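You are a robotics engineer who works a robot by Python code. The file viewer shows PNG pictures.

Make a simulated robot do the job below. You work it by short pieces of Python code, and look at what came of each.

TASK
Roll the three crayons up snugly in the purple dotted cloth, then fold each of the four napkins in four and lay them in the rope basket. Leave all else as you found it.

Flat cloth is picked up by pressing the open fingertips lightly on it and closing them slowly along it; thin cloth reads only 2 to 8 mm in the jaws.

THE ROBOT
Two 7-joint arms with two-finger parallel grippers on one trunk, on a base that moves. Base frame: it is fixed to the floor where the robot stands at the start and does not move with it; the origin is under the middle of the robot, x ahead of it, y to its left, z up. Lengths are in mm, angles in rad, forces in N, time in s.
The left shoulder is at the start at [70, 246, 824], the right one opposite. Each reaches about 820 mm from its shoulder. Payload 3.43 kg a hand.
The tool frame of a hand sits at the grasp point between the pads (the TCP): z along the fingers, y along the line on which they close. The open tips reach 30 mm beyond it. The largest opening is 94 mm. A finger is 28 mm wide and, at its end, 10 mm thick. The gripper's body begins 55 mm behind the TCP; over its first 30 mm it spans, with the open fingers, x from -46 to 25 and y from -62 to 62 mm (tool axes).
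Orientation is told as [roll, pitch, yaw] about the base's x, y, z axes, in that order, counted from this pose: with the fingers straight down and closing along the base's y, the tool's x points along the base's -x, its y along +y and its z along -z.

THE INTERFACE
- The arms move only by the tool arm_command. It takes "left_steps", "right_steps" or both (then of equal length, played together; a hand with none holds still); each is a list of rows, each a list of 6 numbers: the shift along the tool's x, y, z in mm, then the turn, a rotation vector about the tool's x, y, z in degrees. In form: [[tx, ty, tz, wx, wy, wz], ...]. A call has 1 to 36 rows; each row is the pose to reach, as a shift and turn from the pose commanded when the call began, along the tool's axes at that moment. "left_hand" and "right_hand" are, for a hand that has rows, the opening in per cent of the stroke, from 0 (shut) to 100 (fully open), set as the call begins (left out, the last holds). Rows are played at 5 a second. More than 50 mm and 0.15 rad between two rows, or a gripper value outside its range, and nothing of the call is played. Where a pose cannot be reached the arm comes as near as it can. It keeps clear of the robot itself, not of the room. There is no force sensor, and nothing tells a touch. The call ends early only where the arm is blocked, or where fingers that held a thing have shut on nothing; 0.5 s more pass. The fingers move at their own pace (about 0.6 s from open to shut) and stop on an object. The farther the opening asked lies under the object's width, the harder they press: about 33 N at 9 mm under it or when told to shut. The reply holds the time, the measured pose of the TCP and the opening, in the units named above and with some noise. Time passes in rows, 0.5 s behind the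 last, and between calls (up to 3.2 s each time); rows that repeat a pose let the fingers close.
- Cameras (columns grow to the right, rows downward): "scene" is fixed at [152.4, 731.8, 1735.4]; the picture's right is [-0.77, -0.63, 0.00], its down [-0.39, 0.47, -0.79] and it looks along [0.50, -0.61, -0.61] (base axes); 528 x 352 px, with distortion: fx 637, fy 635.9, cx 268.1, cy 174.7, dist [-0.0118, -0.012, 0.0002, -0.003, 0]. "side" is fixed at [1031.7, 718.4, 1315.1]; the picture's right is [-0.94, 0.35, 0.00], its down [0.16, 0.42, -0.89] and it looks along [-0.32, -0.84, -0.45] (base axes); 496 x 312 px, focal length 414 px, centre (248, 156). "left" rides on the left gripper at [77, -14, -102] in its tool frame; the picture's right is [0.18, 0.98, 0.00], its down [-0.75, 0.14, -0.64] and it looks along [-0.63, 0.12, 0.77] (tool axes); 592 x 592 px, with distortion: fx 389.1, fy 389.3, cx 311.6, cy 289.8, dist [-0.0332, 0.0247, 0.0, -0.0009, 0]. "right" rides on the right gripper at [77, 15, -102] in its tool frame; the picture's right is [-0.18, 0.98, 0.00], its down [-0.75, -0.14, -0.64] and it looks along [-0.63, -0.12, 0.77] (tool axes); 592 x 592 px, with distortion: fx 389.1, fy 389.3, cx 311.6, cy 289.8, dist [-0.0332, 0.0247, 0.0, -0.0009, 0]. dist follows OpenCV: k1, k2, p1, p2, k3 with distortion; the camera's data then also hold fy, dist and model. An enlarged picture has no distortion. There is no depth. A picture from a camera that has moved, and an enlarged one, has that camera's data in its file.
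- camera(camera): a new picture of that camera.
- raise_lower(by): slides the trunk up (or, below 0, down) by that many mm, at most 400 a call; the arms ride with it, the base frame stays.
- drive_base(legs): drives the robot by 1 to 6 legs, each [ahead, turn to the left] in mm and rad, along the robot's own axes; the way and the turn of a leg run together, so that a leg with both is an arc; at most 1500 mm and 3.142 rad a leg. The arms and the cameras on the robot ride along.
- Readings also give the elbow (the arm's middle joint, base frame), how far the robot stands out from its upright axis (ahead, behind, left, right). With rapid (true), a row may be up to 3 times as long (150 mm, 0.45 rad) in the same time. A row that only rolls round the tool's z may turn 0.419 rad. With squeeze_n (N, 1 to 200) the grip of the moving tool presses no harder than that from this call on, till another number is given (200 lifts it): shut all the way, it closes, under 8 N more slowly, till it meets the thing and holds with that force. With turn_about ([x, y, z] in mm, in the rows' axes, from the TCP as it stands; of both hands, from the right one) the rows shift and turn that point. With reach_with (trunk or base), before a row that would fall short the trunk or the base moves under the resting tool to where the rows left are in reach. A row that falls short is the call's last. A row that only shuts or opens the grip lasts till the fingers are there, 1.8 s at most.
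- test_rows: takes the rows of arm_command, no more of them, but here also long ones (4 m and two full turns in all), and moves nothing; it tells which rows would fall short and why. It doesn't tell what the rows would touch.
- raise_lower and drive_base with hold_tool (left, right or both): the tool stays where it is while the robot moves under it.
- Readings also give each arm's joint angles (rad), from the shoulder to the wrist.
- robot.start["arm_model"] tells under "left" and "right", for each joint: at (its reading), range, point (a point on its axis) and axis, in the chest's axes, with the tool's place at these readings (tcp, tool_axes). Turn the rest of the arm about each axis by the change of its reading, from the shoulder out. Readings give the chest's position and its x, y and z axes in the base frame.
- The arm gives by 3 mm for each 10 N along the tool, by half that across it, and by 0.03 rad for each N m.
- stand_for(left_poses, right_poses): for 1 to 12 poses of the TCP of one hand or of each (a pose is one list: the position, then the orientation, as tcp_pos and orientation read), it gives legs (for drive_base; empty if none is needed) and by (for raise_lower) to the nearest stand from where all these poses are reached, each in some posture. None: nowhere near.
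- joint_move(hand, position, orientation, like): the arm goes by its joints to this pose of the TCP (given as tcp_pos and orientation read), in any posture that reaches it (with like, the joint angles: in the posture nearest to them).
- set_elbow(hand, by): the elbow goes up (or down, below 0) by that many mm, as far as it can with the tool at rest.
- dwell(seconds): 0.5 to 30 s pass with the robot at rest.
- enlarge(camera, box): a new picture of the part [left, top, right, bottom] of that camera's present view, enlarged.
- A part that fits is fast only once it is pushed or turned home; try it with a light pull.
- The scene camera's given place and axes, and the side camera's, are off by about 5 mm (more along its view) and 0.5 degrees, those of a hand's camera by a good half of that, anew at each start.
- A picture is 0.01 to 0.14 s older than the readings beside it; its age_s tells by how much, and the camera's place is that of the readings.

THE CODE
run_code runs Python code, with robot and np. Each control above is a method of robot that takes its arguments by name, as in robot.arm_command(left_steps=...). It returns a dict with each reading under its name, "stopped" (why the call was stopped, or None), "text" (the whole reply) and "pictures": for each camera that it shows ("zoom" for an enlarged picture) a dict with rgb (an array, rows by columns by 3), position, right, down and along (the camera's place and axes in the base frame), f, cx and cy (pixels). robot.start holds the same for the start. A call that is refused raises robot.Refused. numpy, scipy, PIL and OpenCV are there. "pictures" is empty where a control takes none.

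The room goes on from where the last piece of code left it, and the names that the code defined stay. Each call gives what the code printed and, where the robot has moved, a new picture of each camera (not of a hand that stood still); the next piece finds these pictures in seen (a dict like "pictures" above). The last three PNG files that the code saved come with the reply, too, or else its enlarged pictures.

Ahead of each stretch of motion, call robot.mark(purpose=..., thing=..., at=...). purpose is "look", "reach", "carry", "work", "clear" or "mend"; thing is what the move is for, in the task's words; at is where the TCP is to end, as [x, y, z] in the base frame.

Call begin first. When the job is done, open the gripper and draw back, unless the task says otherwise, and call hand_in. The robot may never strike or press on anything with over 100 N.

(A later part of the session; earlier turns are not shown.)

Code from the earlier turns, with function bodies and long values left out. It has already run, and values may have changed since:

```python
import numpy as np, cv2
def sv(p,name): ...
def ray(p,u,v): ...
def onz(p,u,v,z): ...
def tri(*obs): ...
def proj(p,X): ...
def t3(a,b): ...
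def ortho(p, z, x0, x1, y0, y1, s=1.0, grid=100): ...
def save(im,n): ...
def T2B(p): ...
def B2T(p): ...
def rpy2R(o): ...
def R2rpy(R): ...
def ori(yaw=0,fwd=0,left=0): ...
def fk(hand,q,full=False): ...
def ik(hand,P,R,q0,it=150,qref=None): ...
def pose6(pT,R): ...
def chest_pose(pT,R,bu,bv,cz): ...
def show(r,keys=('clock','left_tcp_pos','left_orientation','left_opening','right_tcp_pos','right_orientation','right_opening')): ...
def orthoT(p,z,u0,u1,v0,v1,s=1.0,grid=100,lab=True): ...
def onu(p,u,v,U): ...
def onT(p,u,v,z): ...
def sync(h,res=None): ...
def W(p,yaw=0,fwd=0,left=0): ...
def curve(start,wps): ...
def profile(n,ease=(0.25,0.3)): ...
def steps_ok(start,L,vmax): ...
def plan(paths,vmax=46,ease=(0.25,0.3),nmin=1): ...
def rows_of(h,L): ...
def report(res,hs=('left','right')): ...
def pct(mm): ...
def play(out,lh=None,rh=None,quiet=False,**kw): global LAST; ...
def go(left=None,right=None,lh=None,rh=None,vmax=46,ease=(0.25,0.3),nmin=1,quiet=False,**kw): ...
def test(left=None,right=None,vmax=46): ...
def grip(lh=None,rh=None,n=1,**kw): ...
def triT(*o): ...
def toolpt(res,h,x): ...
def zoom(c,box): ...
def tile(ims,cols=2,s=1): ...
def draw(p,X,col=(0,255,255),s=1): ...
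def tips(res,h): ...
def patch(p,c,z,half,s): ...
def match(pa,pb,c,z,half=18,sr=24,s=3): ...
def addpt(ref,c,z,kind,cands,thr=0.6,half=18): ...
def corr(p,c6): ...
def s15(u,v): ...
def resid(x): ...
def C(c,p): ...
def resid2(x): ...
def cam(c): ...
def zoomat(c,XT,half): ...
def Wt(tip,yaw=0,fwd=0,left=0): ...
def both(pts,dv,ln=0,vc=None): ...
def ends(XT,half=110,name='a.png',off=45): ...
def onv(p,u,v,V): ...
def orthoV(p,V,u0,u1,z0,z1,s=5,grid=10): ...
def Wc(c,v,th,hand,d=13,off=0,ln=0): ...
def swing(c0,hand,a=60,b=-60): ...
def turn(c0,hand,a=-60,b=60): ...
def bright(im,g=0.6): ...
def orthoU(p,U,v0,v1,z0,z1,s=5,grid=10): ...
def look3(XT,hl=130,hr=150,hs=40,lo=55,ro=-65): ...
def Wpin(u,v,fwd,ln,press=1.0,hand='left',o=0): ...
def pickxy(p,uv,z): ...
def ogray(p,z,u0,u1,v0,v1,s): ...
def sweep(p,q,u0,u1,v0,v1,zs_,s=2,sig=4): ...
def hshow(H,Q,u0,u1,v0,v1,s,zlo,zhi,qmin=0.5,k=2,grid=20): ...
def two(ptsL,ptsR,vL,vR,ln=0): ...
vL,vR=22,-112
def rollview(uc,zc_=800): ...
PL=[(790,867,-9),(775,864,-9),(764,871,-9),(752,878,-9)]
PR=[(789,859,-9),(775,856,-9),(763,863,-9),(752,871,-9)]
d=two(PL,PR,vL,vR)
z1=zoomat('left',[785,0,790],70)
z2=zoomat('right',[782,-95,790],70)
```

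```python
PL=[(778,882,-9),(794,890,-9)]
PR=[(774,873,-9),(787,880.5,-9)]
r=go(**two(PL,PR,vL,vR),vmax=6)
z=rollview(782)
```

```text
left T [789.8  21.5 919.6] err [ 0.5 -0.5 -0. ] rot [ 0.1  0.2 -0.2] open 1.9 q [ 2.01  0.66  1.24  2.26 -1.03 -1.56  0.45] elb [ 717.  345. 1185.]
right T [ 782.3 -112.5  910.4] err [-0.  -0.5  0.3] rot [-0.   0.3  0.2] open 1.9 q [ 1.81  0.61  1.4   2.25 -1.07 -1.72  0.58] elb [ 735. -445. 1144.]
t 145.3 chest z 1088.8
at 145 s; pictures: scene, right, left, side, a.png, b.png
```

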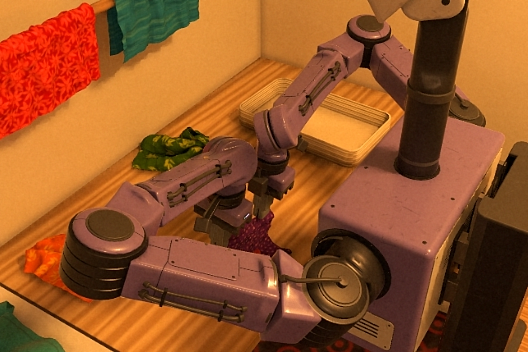

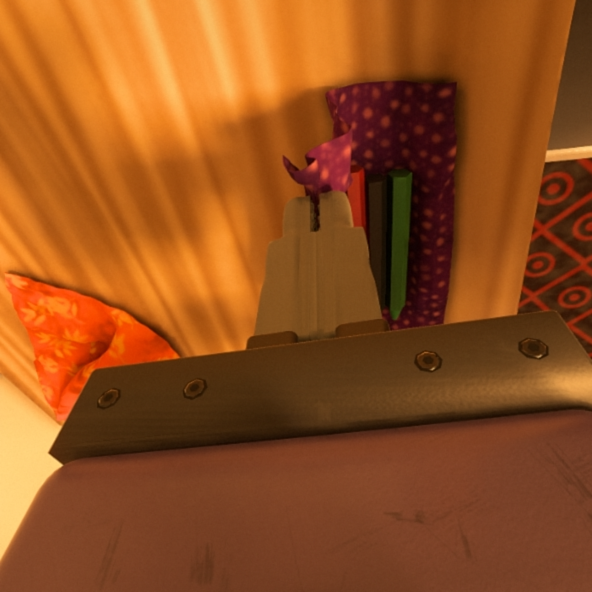

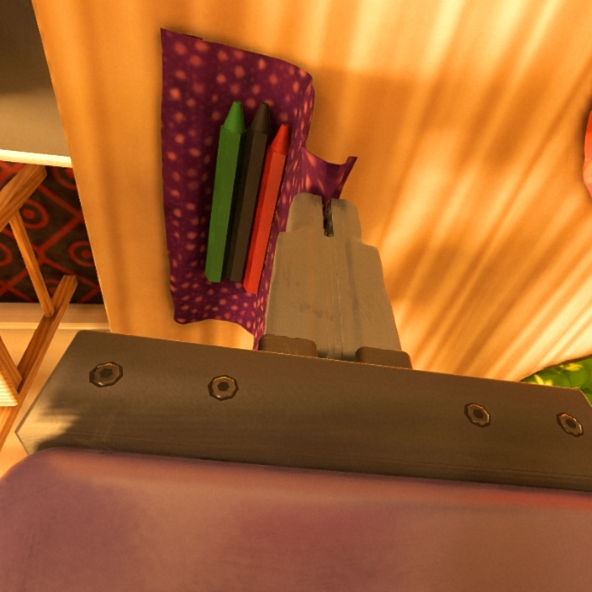

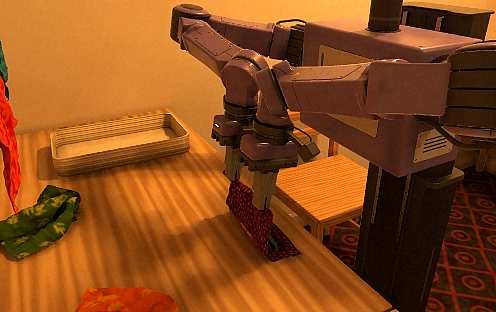

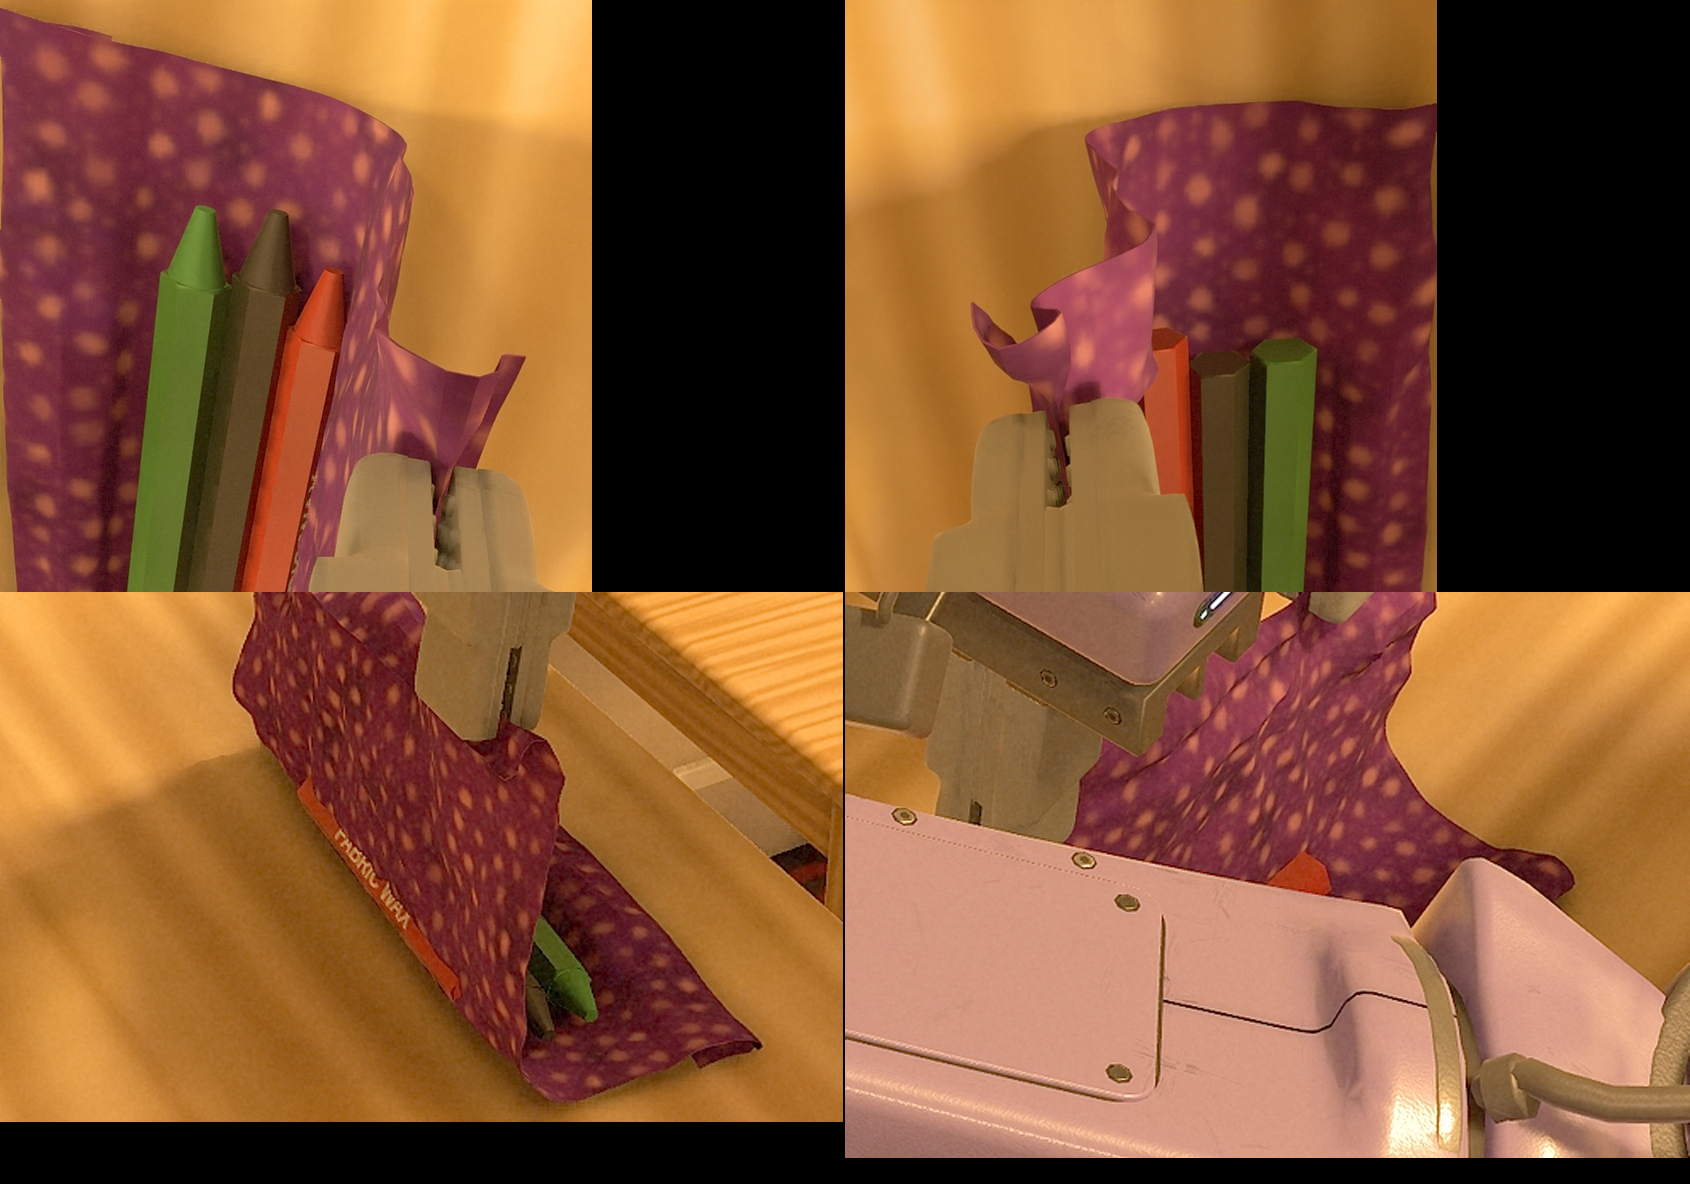

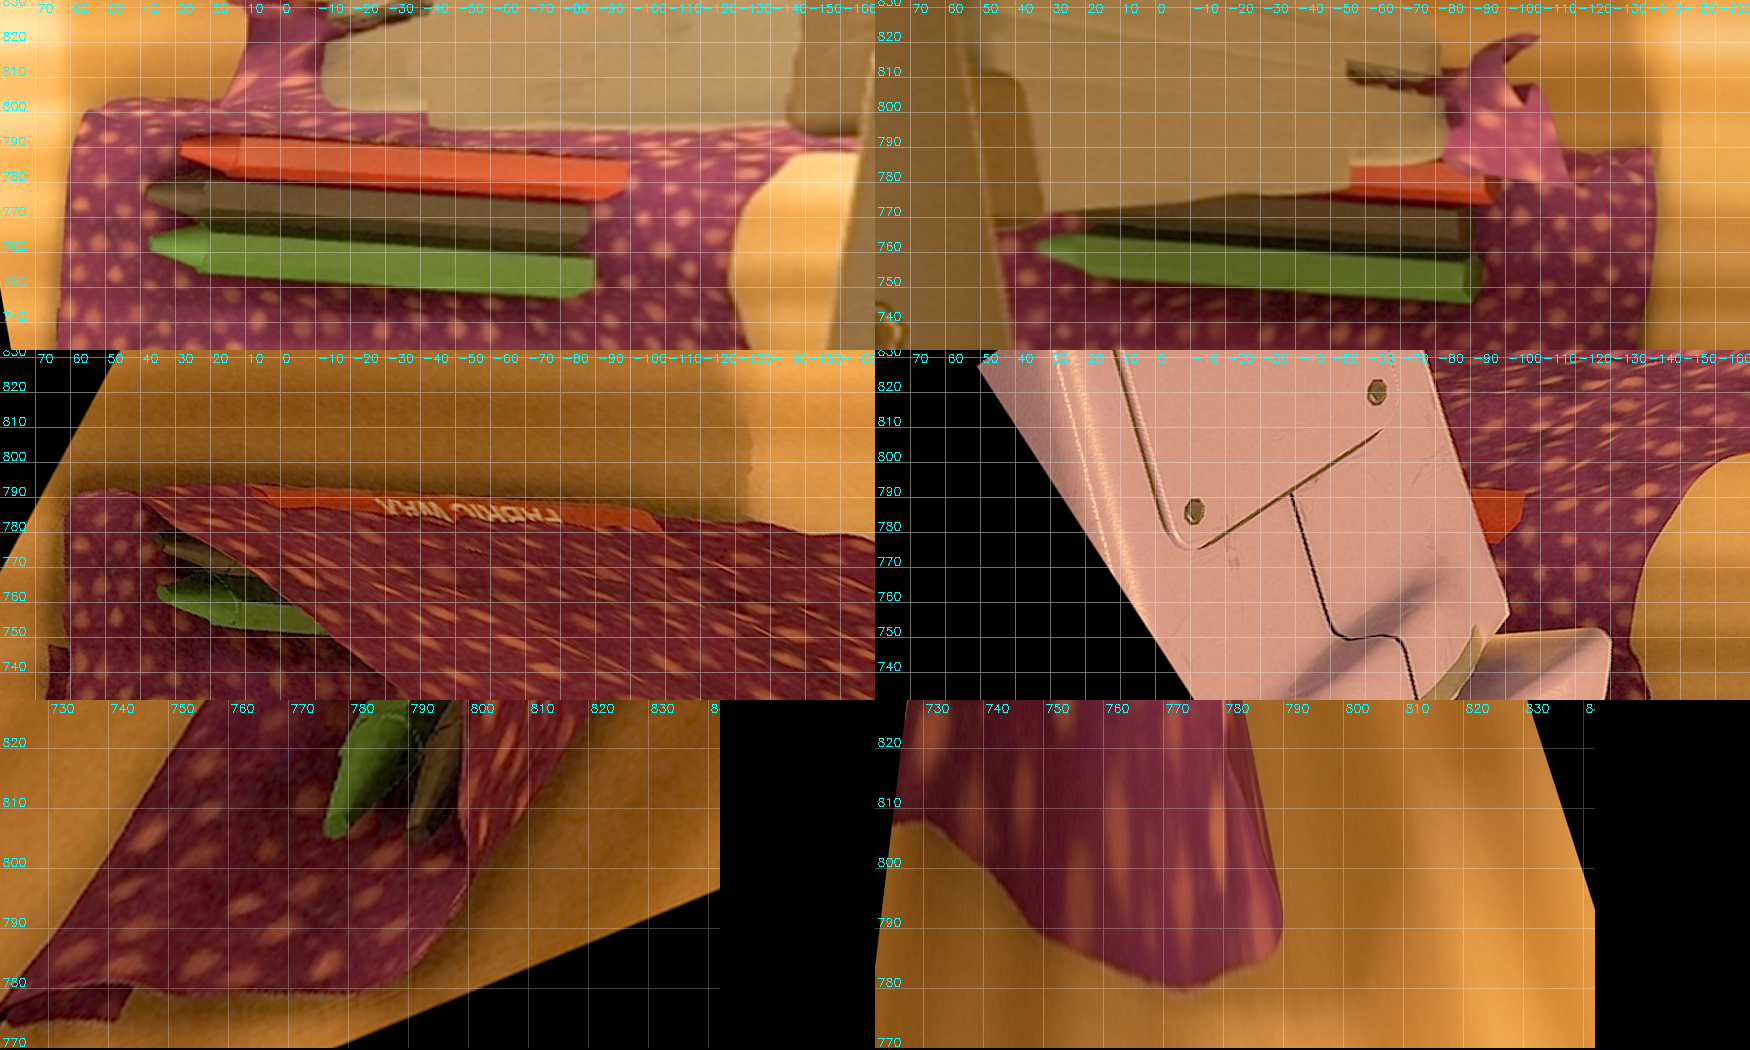

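```python
pl=cam('left'); pr=cam('right'); ps=zoomat('side',[1050,50,781],110)
B=(680,1250,-200,260)
save(tile([bright(orthoT(p,781,*B,s=1.2,grid=50)) for p in (pr,ps)],2),'a.png')
B=(700,810,-160,80)
z1=zoomat('left',[745,20,785],130); z2=zoomat('right',[740,-90,785],130); zs=zoomat('side',[750,20,785],30)
save(tile([bright(orthoT(p,783,*B,s=3.6,grid=10)) for p in (pl,pr)]+[bright(z1['rgb']),bright(z2['rgb'])],2),'b.png')
save(cv2.resize(bright(zs['rgb']),None,fx=2,fy=2,interpolation=cv2.INTER_CUBIC),'c.png')
```

```text
at 145 s; pictures: a.png, b.png, c.png
```

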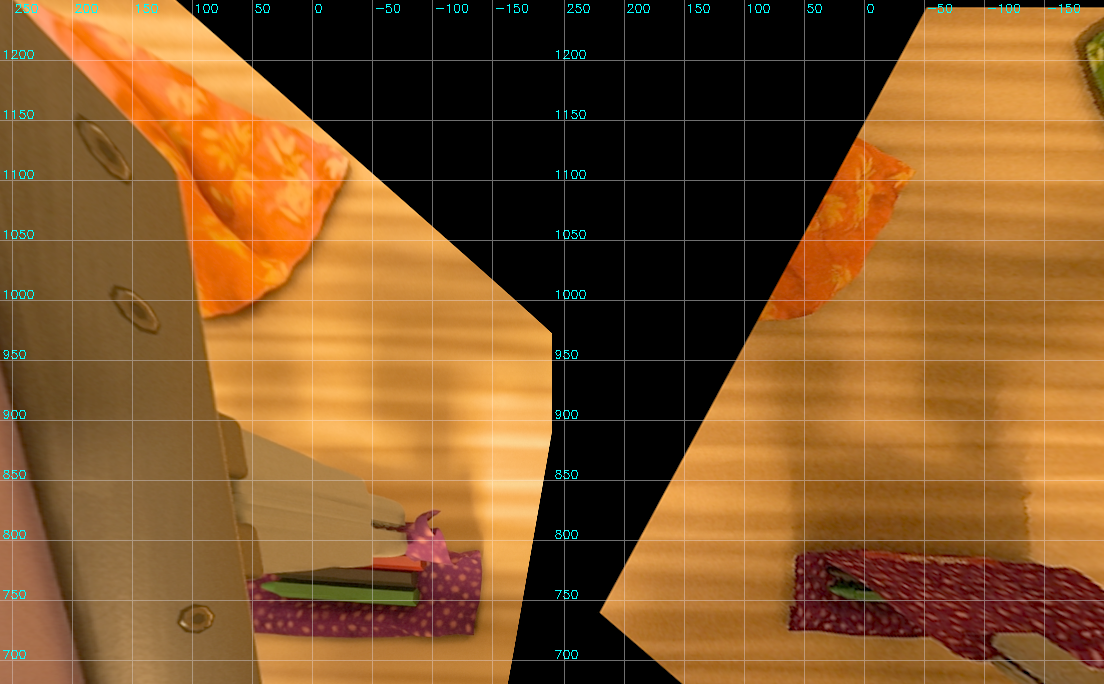

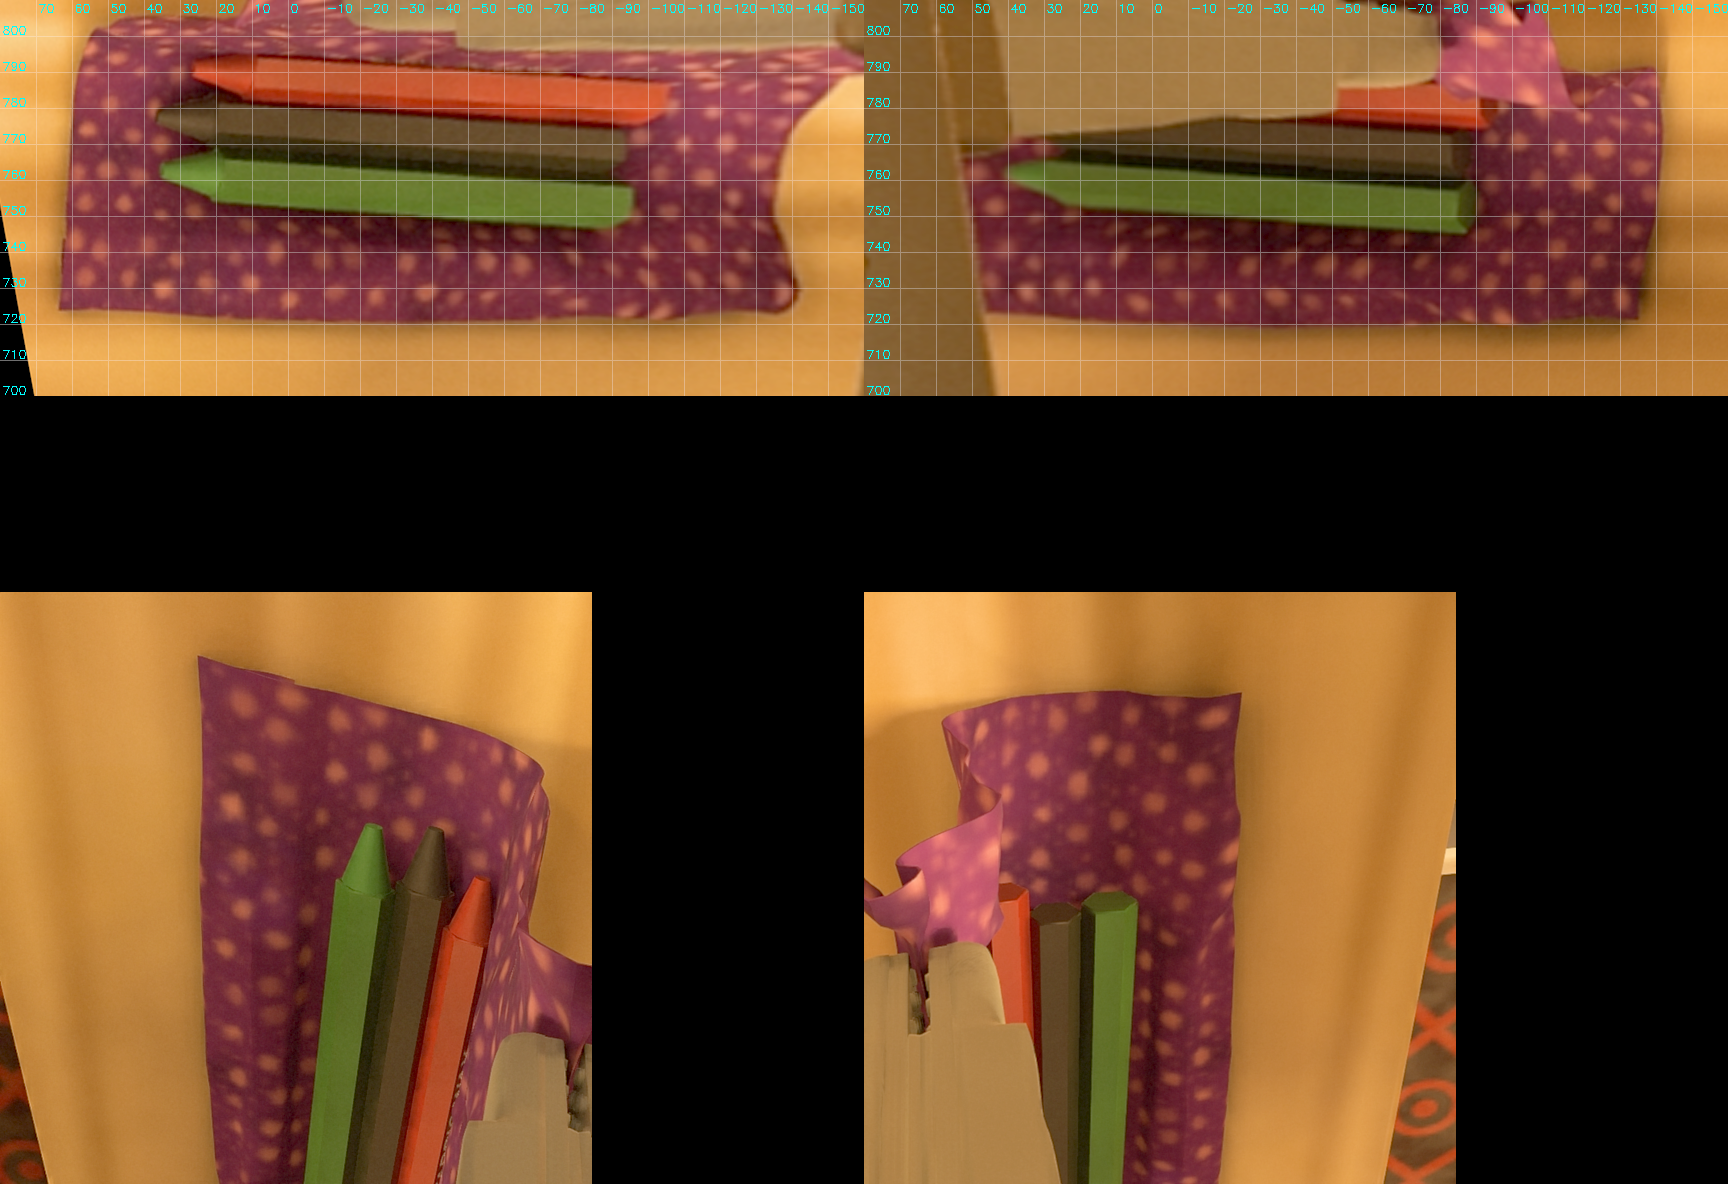

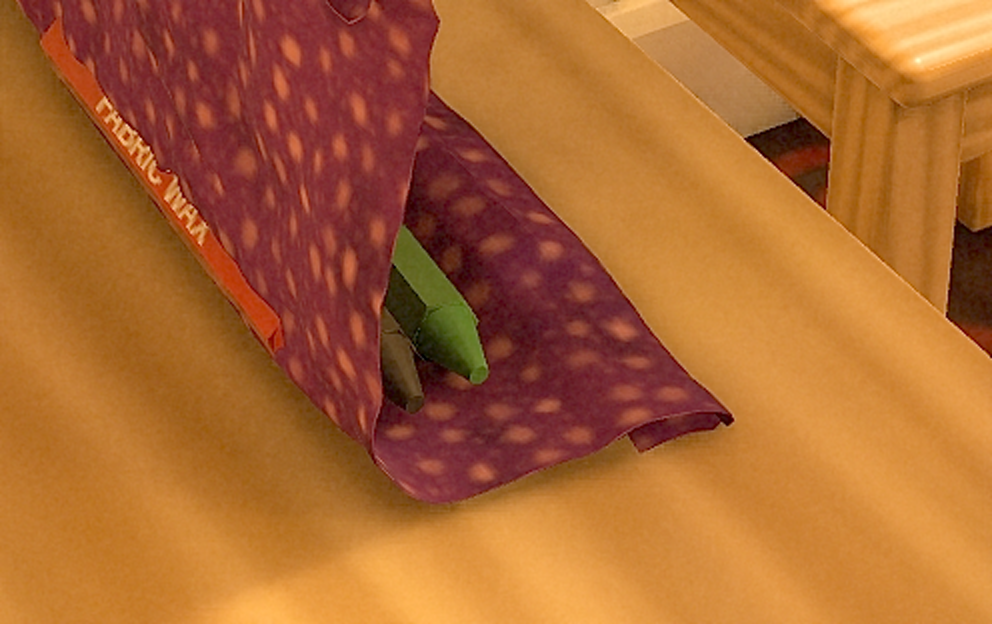

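```python
robot.mark(purpose='mend',thing='purple dotted cloth',at=list(Wt([940,vL,783],-90,0,0)[0]))
PL=[(850,882,0),(892,842,8),(918,808,8),(932,791,4),(940,783,0)]
PR=[(838,873,0),(877,836,8),(905,806,8),(921,791,4),(930,783,0)]
r=go(**two(PL,PR,vL,vR),vmax=18)
r=go(**two([(940,784,0)],[(930,784,0)],vL,vR),lh=20,rh=20,nmin=1,quiet=True)
robot.mark(purpose='reach',thing='purple dotted cloth',at=list(Wt([765,52,780],-90,0,0)[0]))
L=[Wt([936,24,812],-90,0),Wt([860,38,838],-90,0),Wt([785,50,828],-90,0),Wt([768,52,812],-90,0)]
R=[Wt([926,-113,812],90,0),Wt([855,-118,838],90,0),Wt([783,-123,828],90,0),Wt([766,-124,812],90,0)]
r=go(left=L,right=R,vmax=32)
pl=cam('left'); pr=cam('right'); zs=zoomat('side',[850,-40,785],55); zc=zoomat('scene',[850,-40,785],55)
B=(730,990,-170,90)
save(tile([bright(orthoT(p,783,*B,s=3,grid=20)) for p in (pl,pr,zs,zc)],2),'a.png')
```

```text
left T [940.5  21.6 813.3] err [ 0.5 -0.4  0.3] rot [-0.   0.  -0.2] open 1.9 q [ 1.66  0.44  1.22  1.55 -1.04 -1.5  -0.06] elb [ 763.  289. 1101.]
right T [ 930.  -112.2  813.2] err [ 0.  -0.2  0.2] rot [0.1 0.1 0.1] open 1.9 q [ 1.51  0.43  1.41  1.55 -1.12 -1.66  0.06] elb [ 762. -397. 1065.]
t 149.1 chest z 1085.3
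left T [768.   52.1 842.4] err [0.  0.1 0.4] rot [-0.1 -0.1 -0.2] open 19.8 q [ 1.84  0.74  1.13  2.28 -1.16 -1.48  0.36] elb [ 716.  367. 1138.]
right T [ 765.7 -124.2  842. ] err [-0.3 -0.2  0. ] rot [0.1 0.  0.1] open 19.8 q [ 1.63  0.64  1.33  2.22 -1.15 -1.65  0.5 ] elb [ 737. -453. 1097.]
t 152.3 chest z 1088.7
at 152 s; pictures: scene, right, left, side, a.png
```

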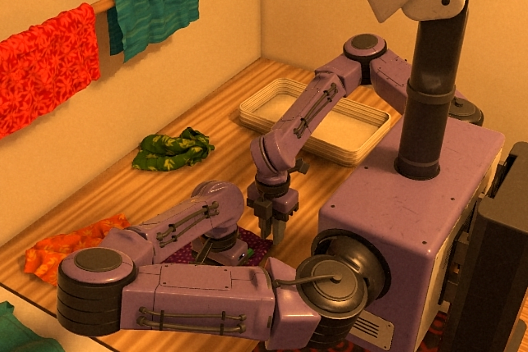

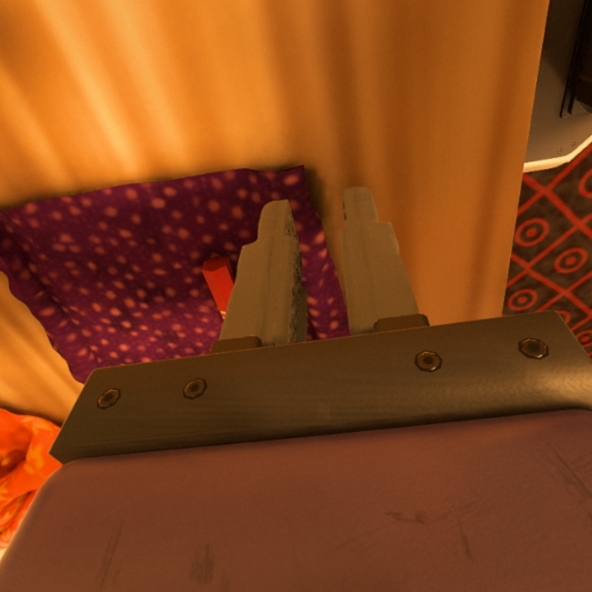

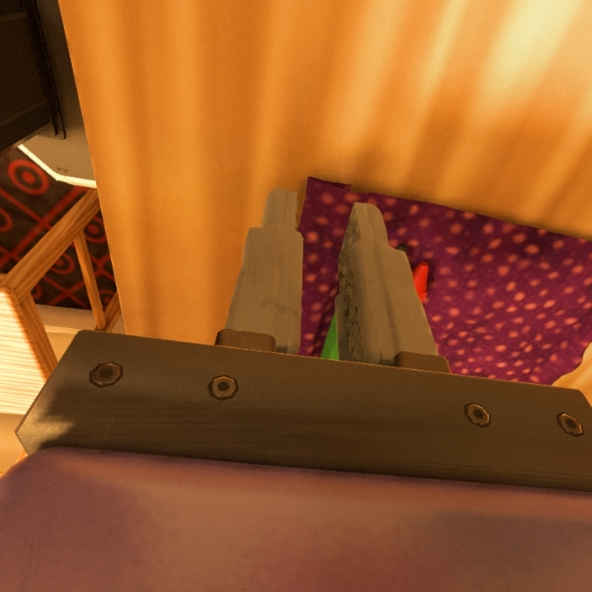

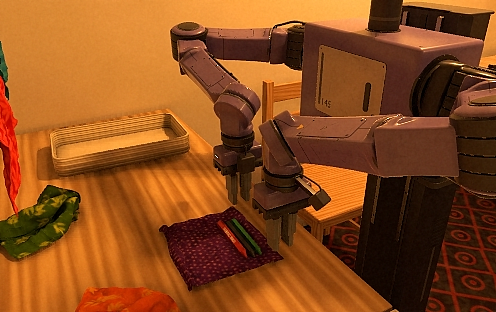

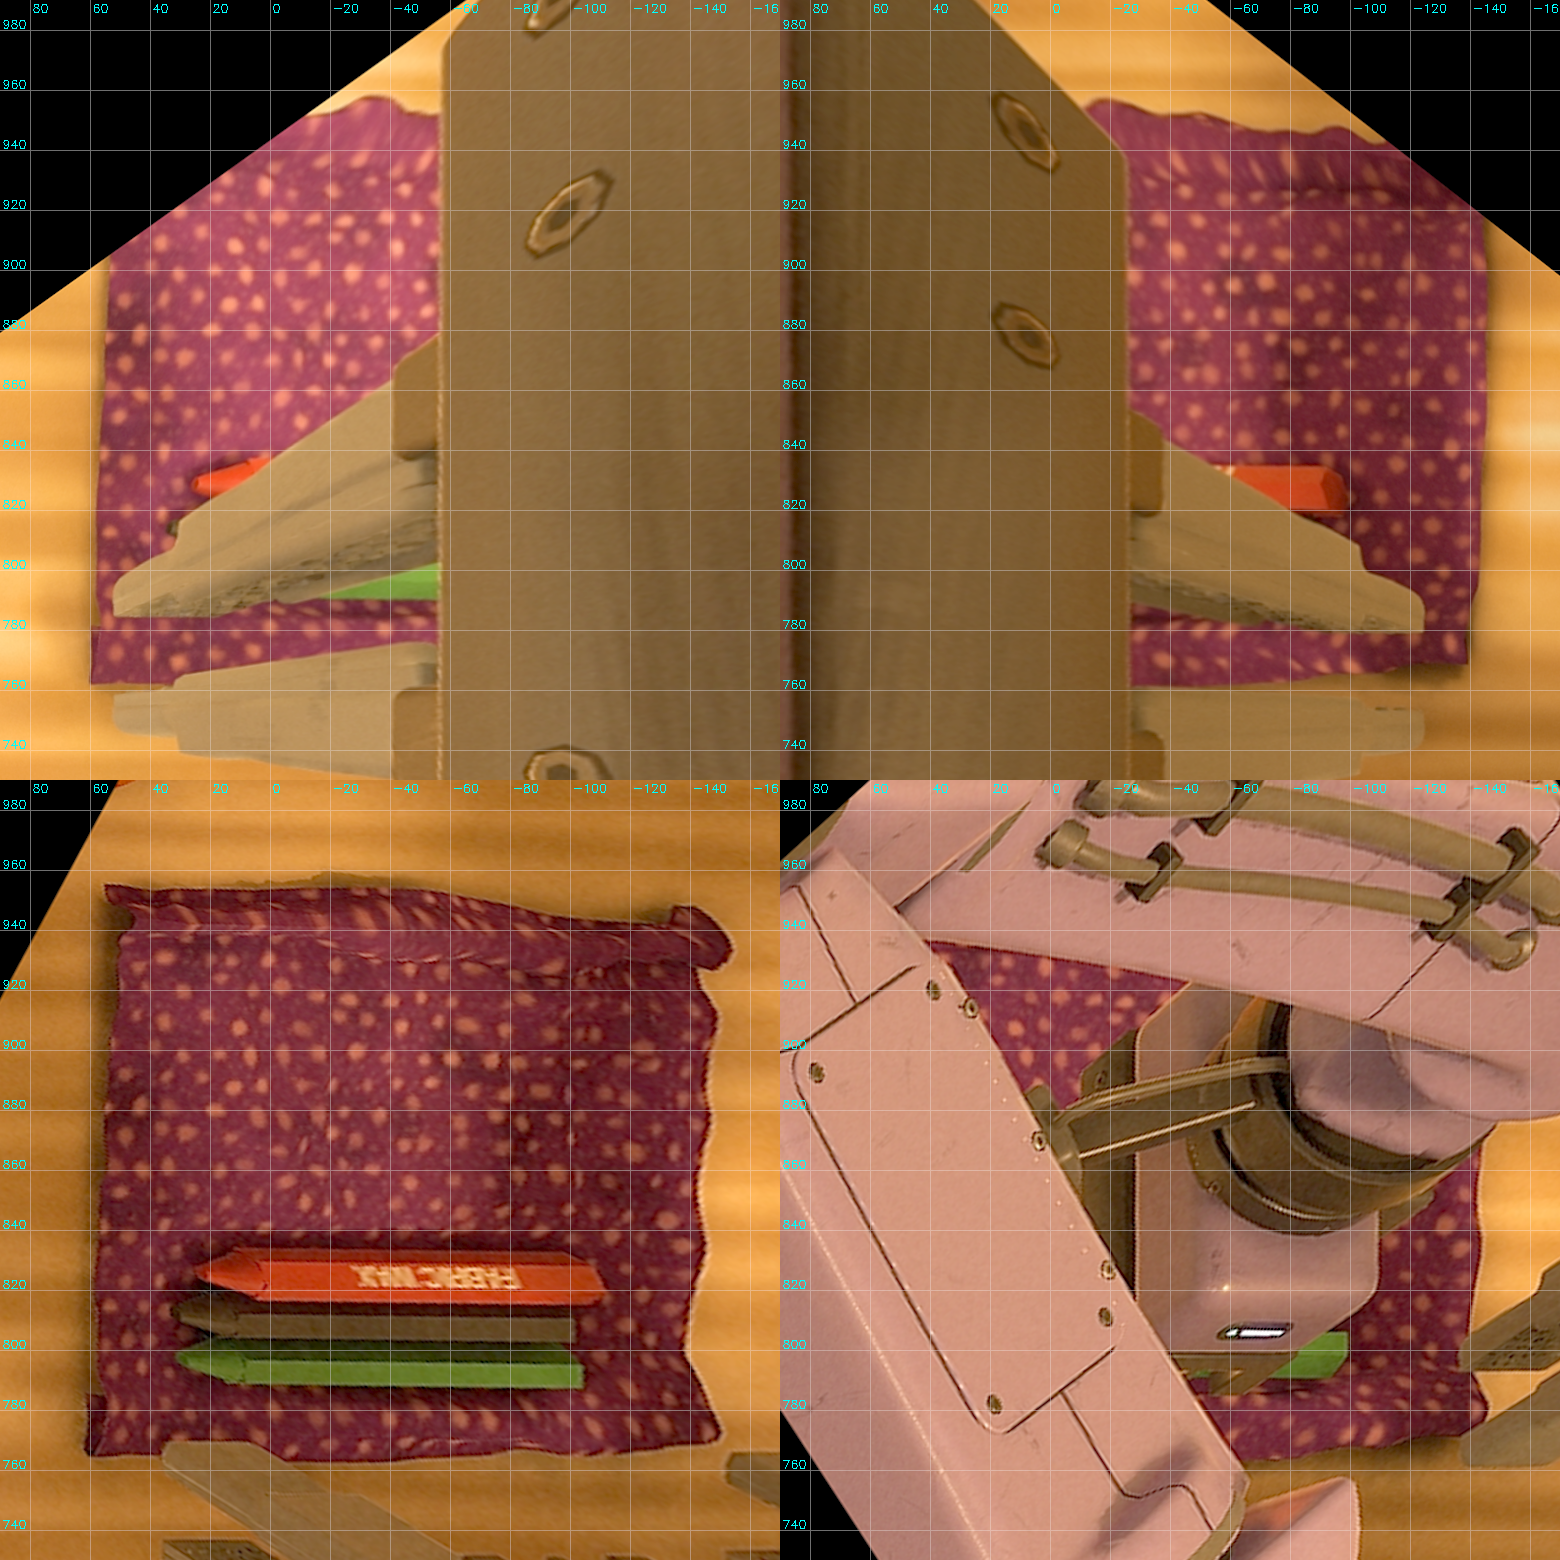

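```python
vL,vR=54,-125
r=go(left=[Wt([772.5,vL,796],-90,0),Wt([772.5,vL,779.6],-90,0)],right=[Wt([773.5,vR,796],90,0),Wt([773.5,vR,779.6],90,0)],lh=23,rh=23,vmax=9)
r=grip(lh=0,rh=0,squeeze_n=6)
def rv(uc,zc_=795,hl=150):
    z1=zoomat('left',[uc,20,zc_],hl); z2=zoomat('right',[uc,-90,zc_],hl); zs=zoomat('side',[uc,-30,zc_+5],38); zc=zoomat('scene',[uc,-60,zc_+5],40)
    save(tile([bright(z1['rgb']),bright(z2['rgb']),cv2.resize(bright(zs['rgb']),None,fx=1.7,fy=1.7,interpolation=cv2.INTER_CUBIC),cv2.resize(bright(zc['rgb']),None,fx=1.6,fy=1.6,interpolation=cv2.INTER_CUBIC)],2),'a.png')
    pl=cam('left'); pr=cam('right'); B=(uc-50,uc+60,-170,80)
    save(tile([bright(orthoT(p,z_,*B,s=3.5,grid=10)) for p,z_ in ((pl,788),(pr,788),(zs,788),(zc,788))],2),'b.png')
    return z1,z2,zs,zc
z=rv(790)
```

```text
left T [773.   53.8 810.9] err [ 0.5 -0.2  1.3] rot [-0.1 -0.2 -0.3] open 22.8 q [ 1.78  0.73  1.09  2.25 -1.25 -1.43  0.34] elb [ 721.  363. 1121.]
right T [ 773.6 -125.5  811.1] err [ 0.1 -0.5  1.5] rot [ 0.1 -0.1  0.1] open 22.8 q [ 1.57  0.64  1.3   2.17 -1.25 -1.61  0.46] elb [ 738. -450. 1079.]
t 153.8 chest z 1086.5
left T [772.9  53.8 810.9] err [ 0.4 -0.2  1.3] rot [-0.2  0.1 -0.2] open 2.7 q [ 1.78  0.73  1.09  2.24 -1.25 -1.43  0.33] elb [ 721.  363. 1121.]
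right T [ 773.6 -124.8  811.1] err [0.1 0.2 1.5] rot [-0.1 -0.1  0.1] open 2.7 q [ 1.57  0.63  1.3   2.17 -1.24 -1.61  0.46] elb [ 738. -449. 1079.]
t 155.4 chest z 1086.4
at 155 s; pictures: scene, right, left, side, a.png, b.png
```

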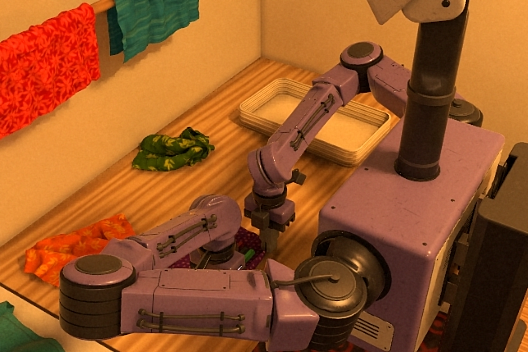

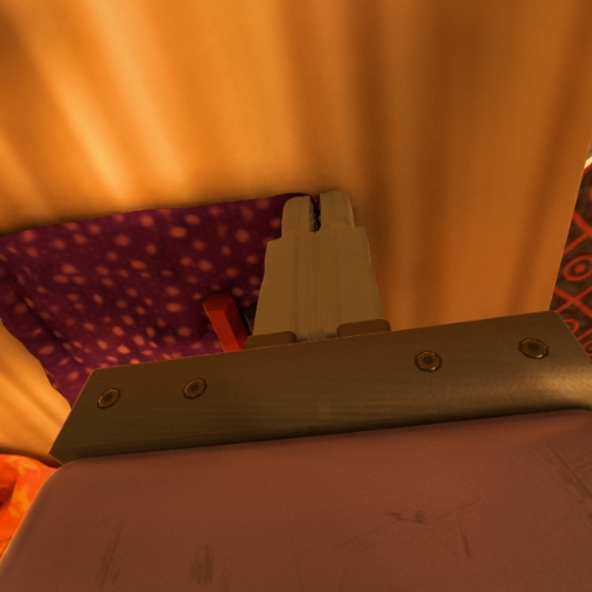

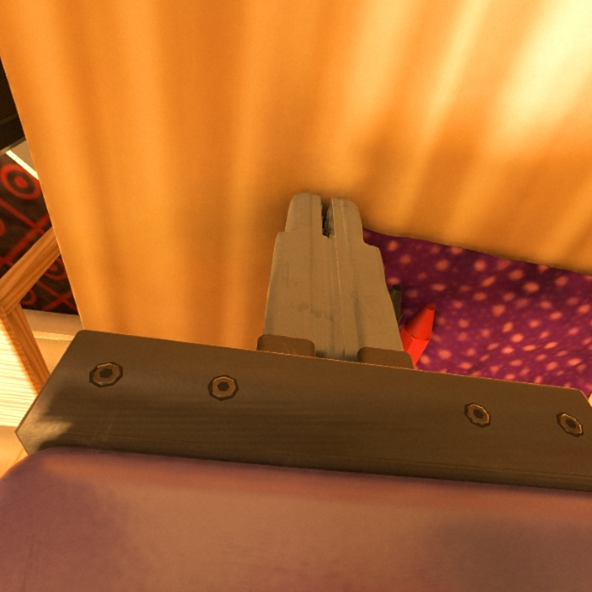

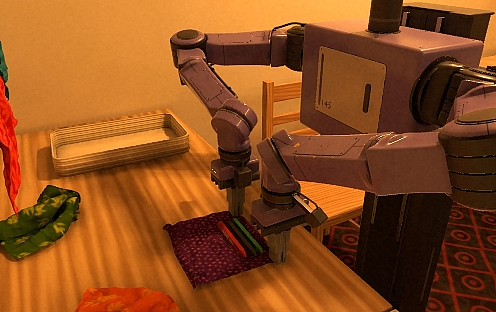

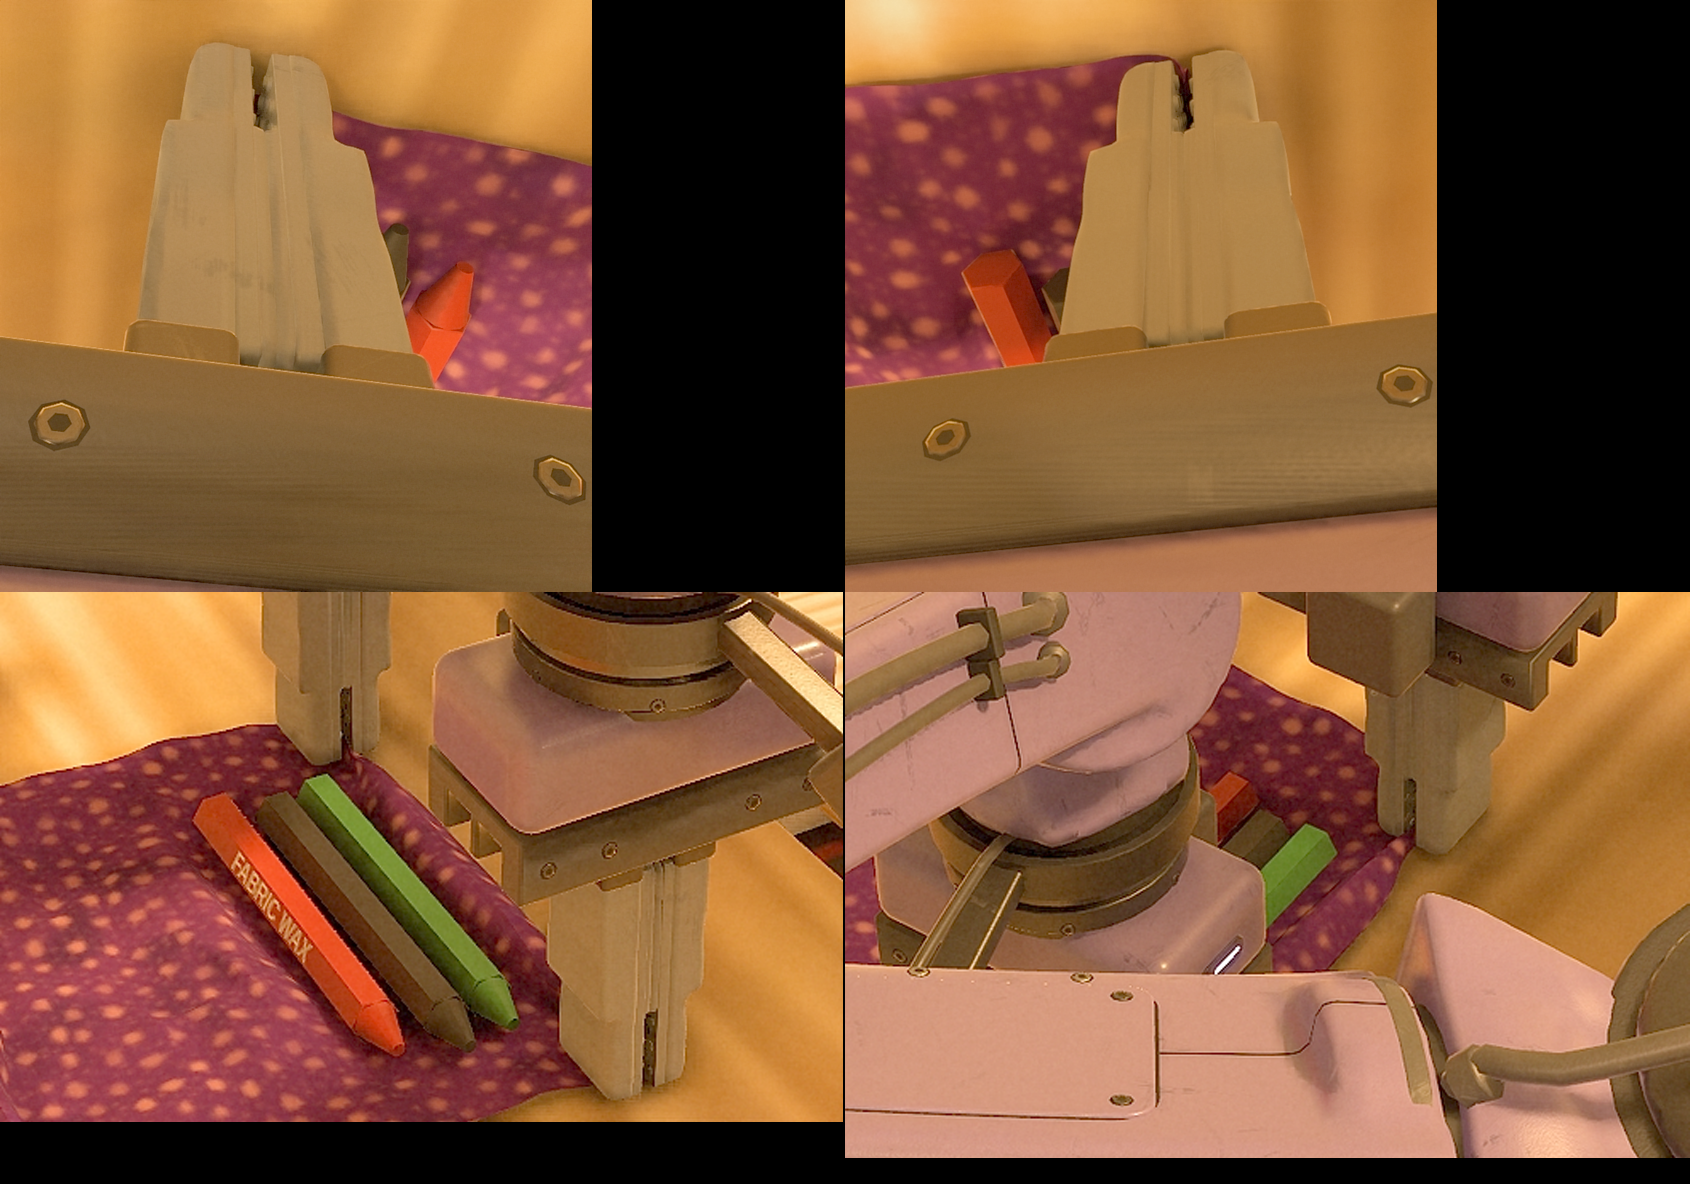

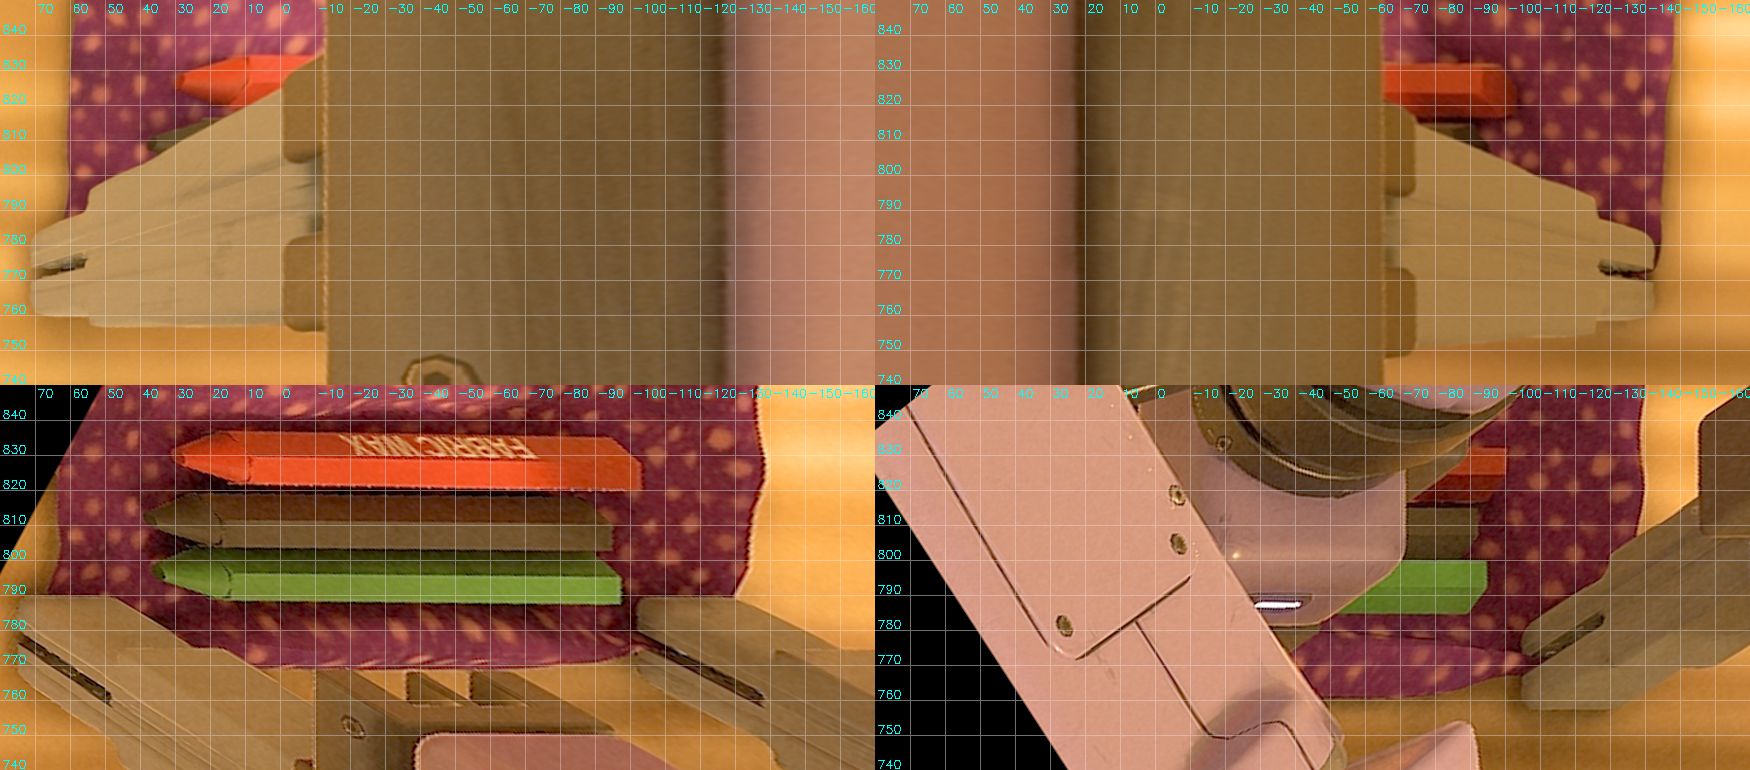

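```python
robot.mark(purpose='work',thing='purple dotted cloth',at=list(Wt([865,vL,805],-90,35,0)[0]))
vL,vR=55,-126
P=[(775,790,2),(785,798,6),(800,805,10),(815,813,12)]
r=go(**two(P,P,vL,vR),vmax=6,squeeze_n=15)
z=rv(820)
```

```text
left T [821.3  54.7 842.1] err [ 0.1 -0.3 -0.2] rot [-0.1 -0.3 -0.2] open 2.7 q [ 1.78  0.66  1.16  1.96 -0.85 -1.58  0.09] elb [ 731.  348. 1130.]
right T [ 821.1 -125.8  842.2] err [-0.1  0.2 -0.1] rot [ 0.  -0.   0.1] open 2.7 q [ 1.6   0.58  1.37  1.89 -0.87 -1.74  0.24] elb [ 746. -435. 1090.]
t 158.8 chest z 1089.6
at 159 s; pictures: scene, right, left, side, a.png, b.png
```

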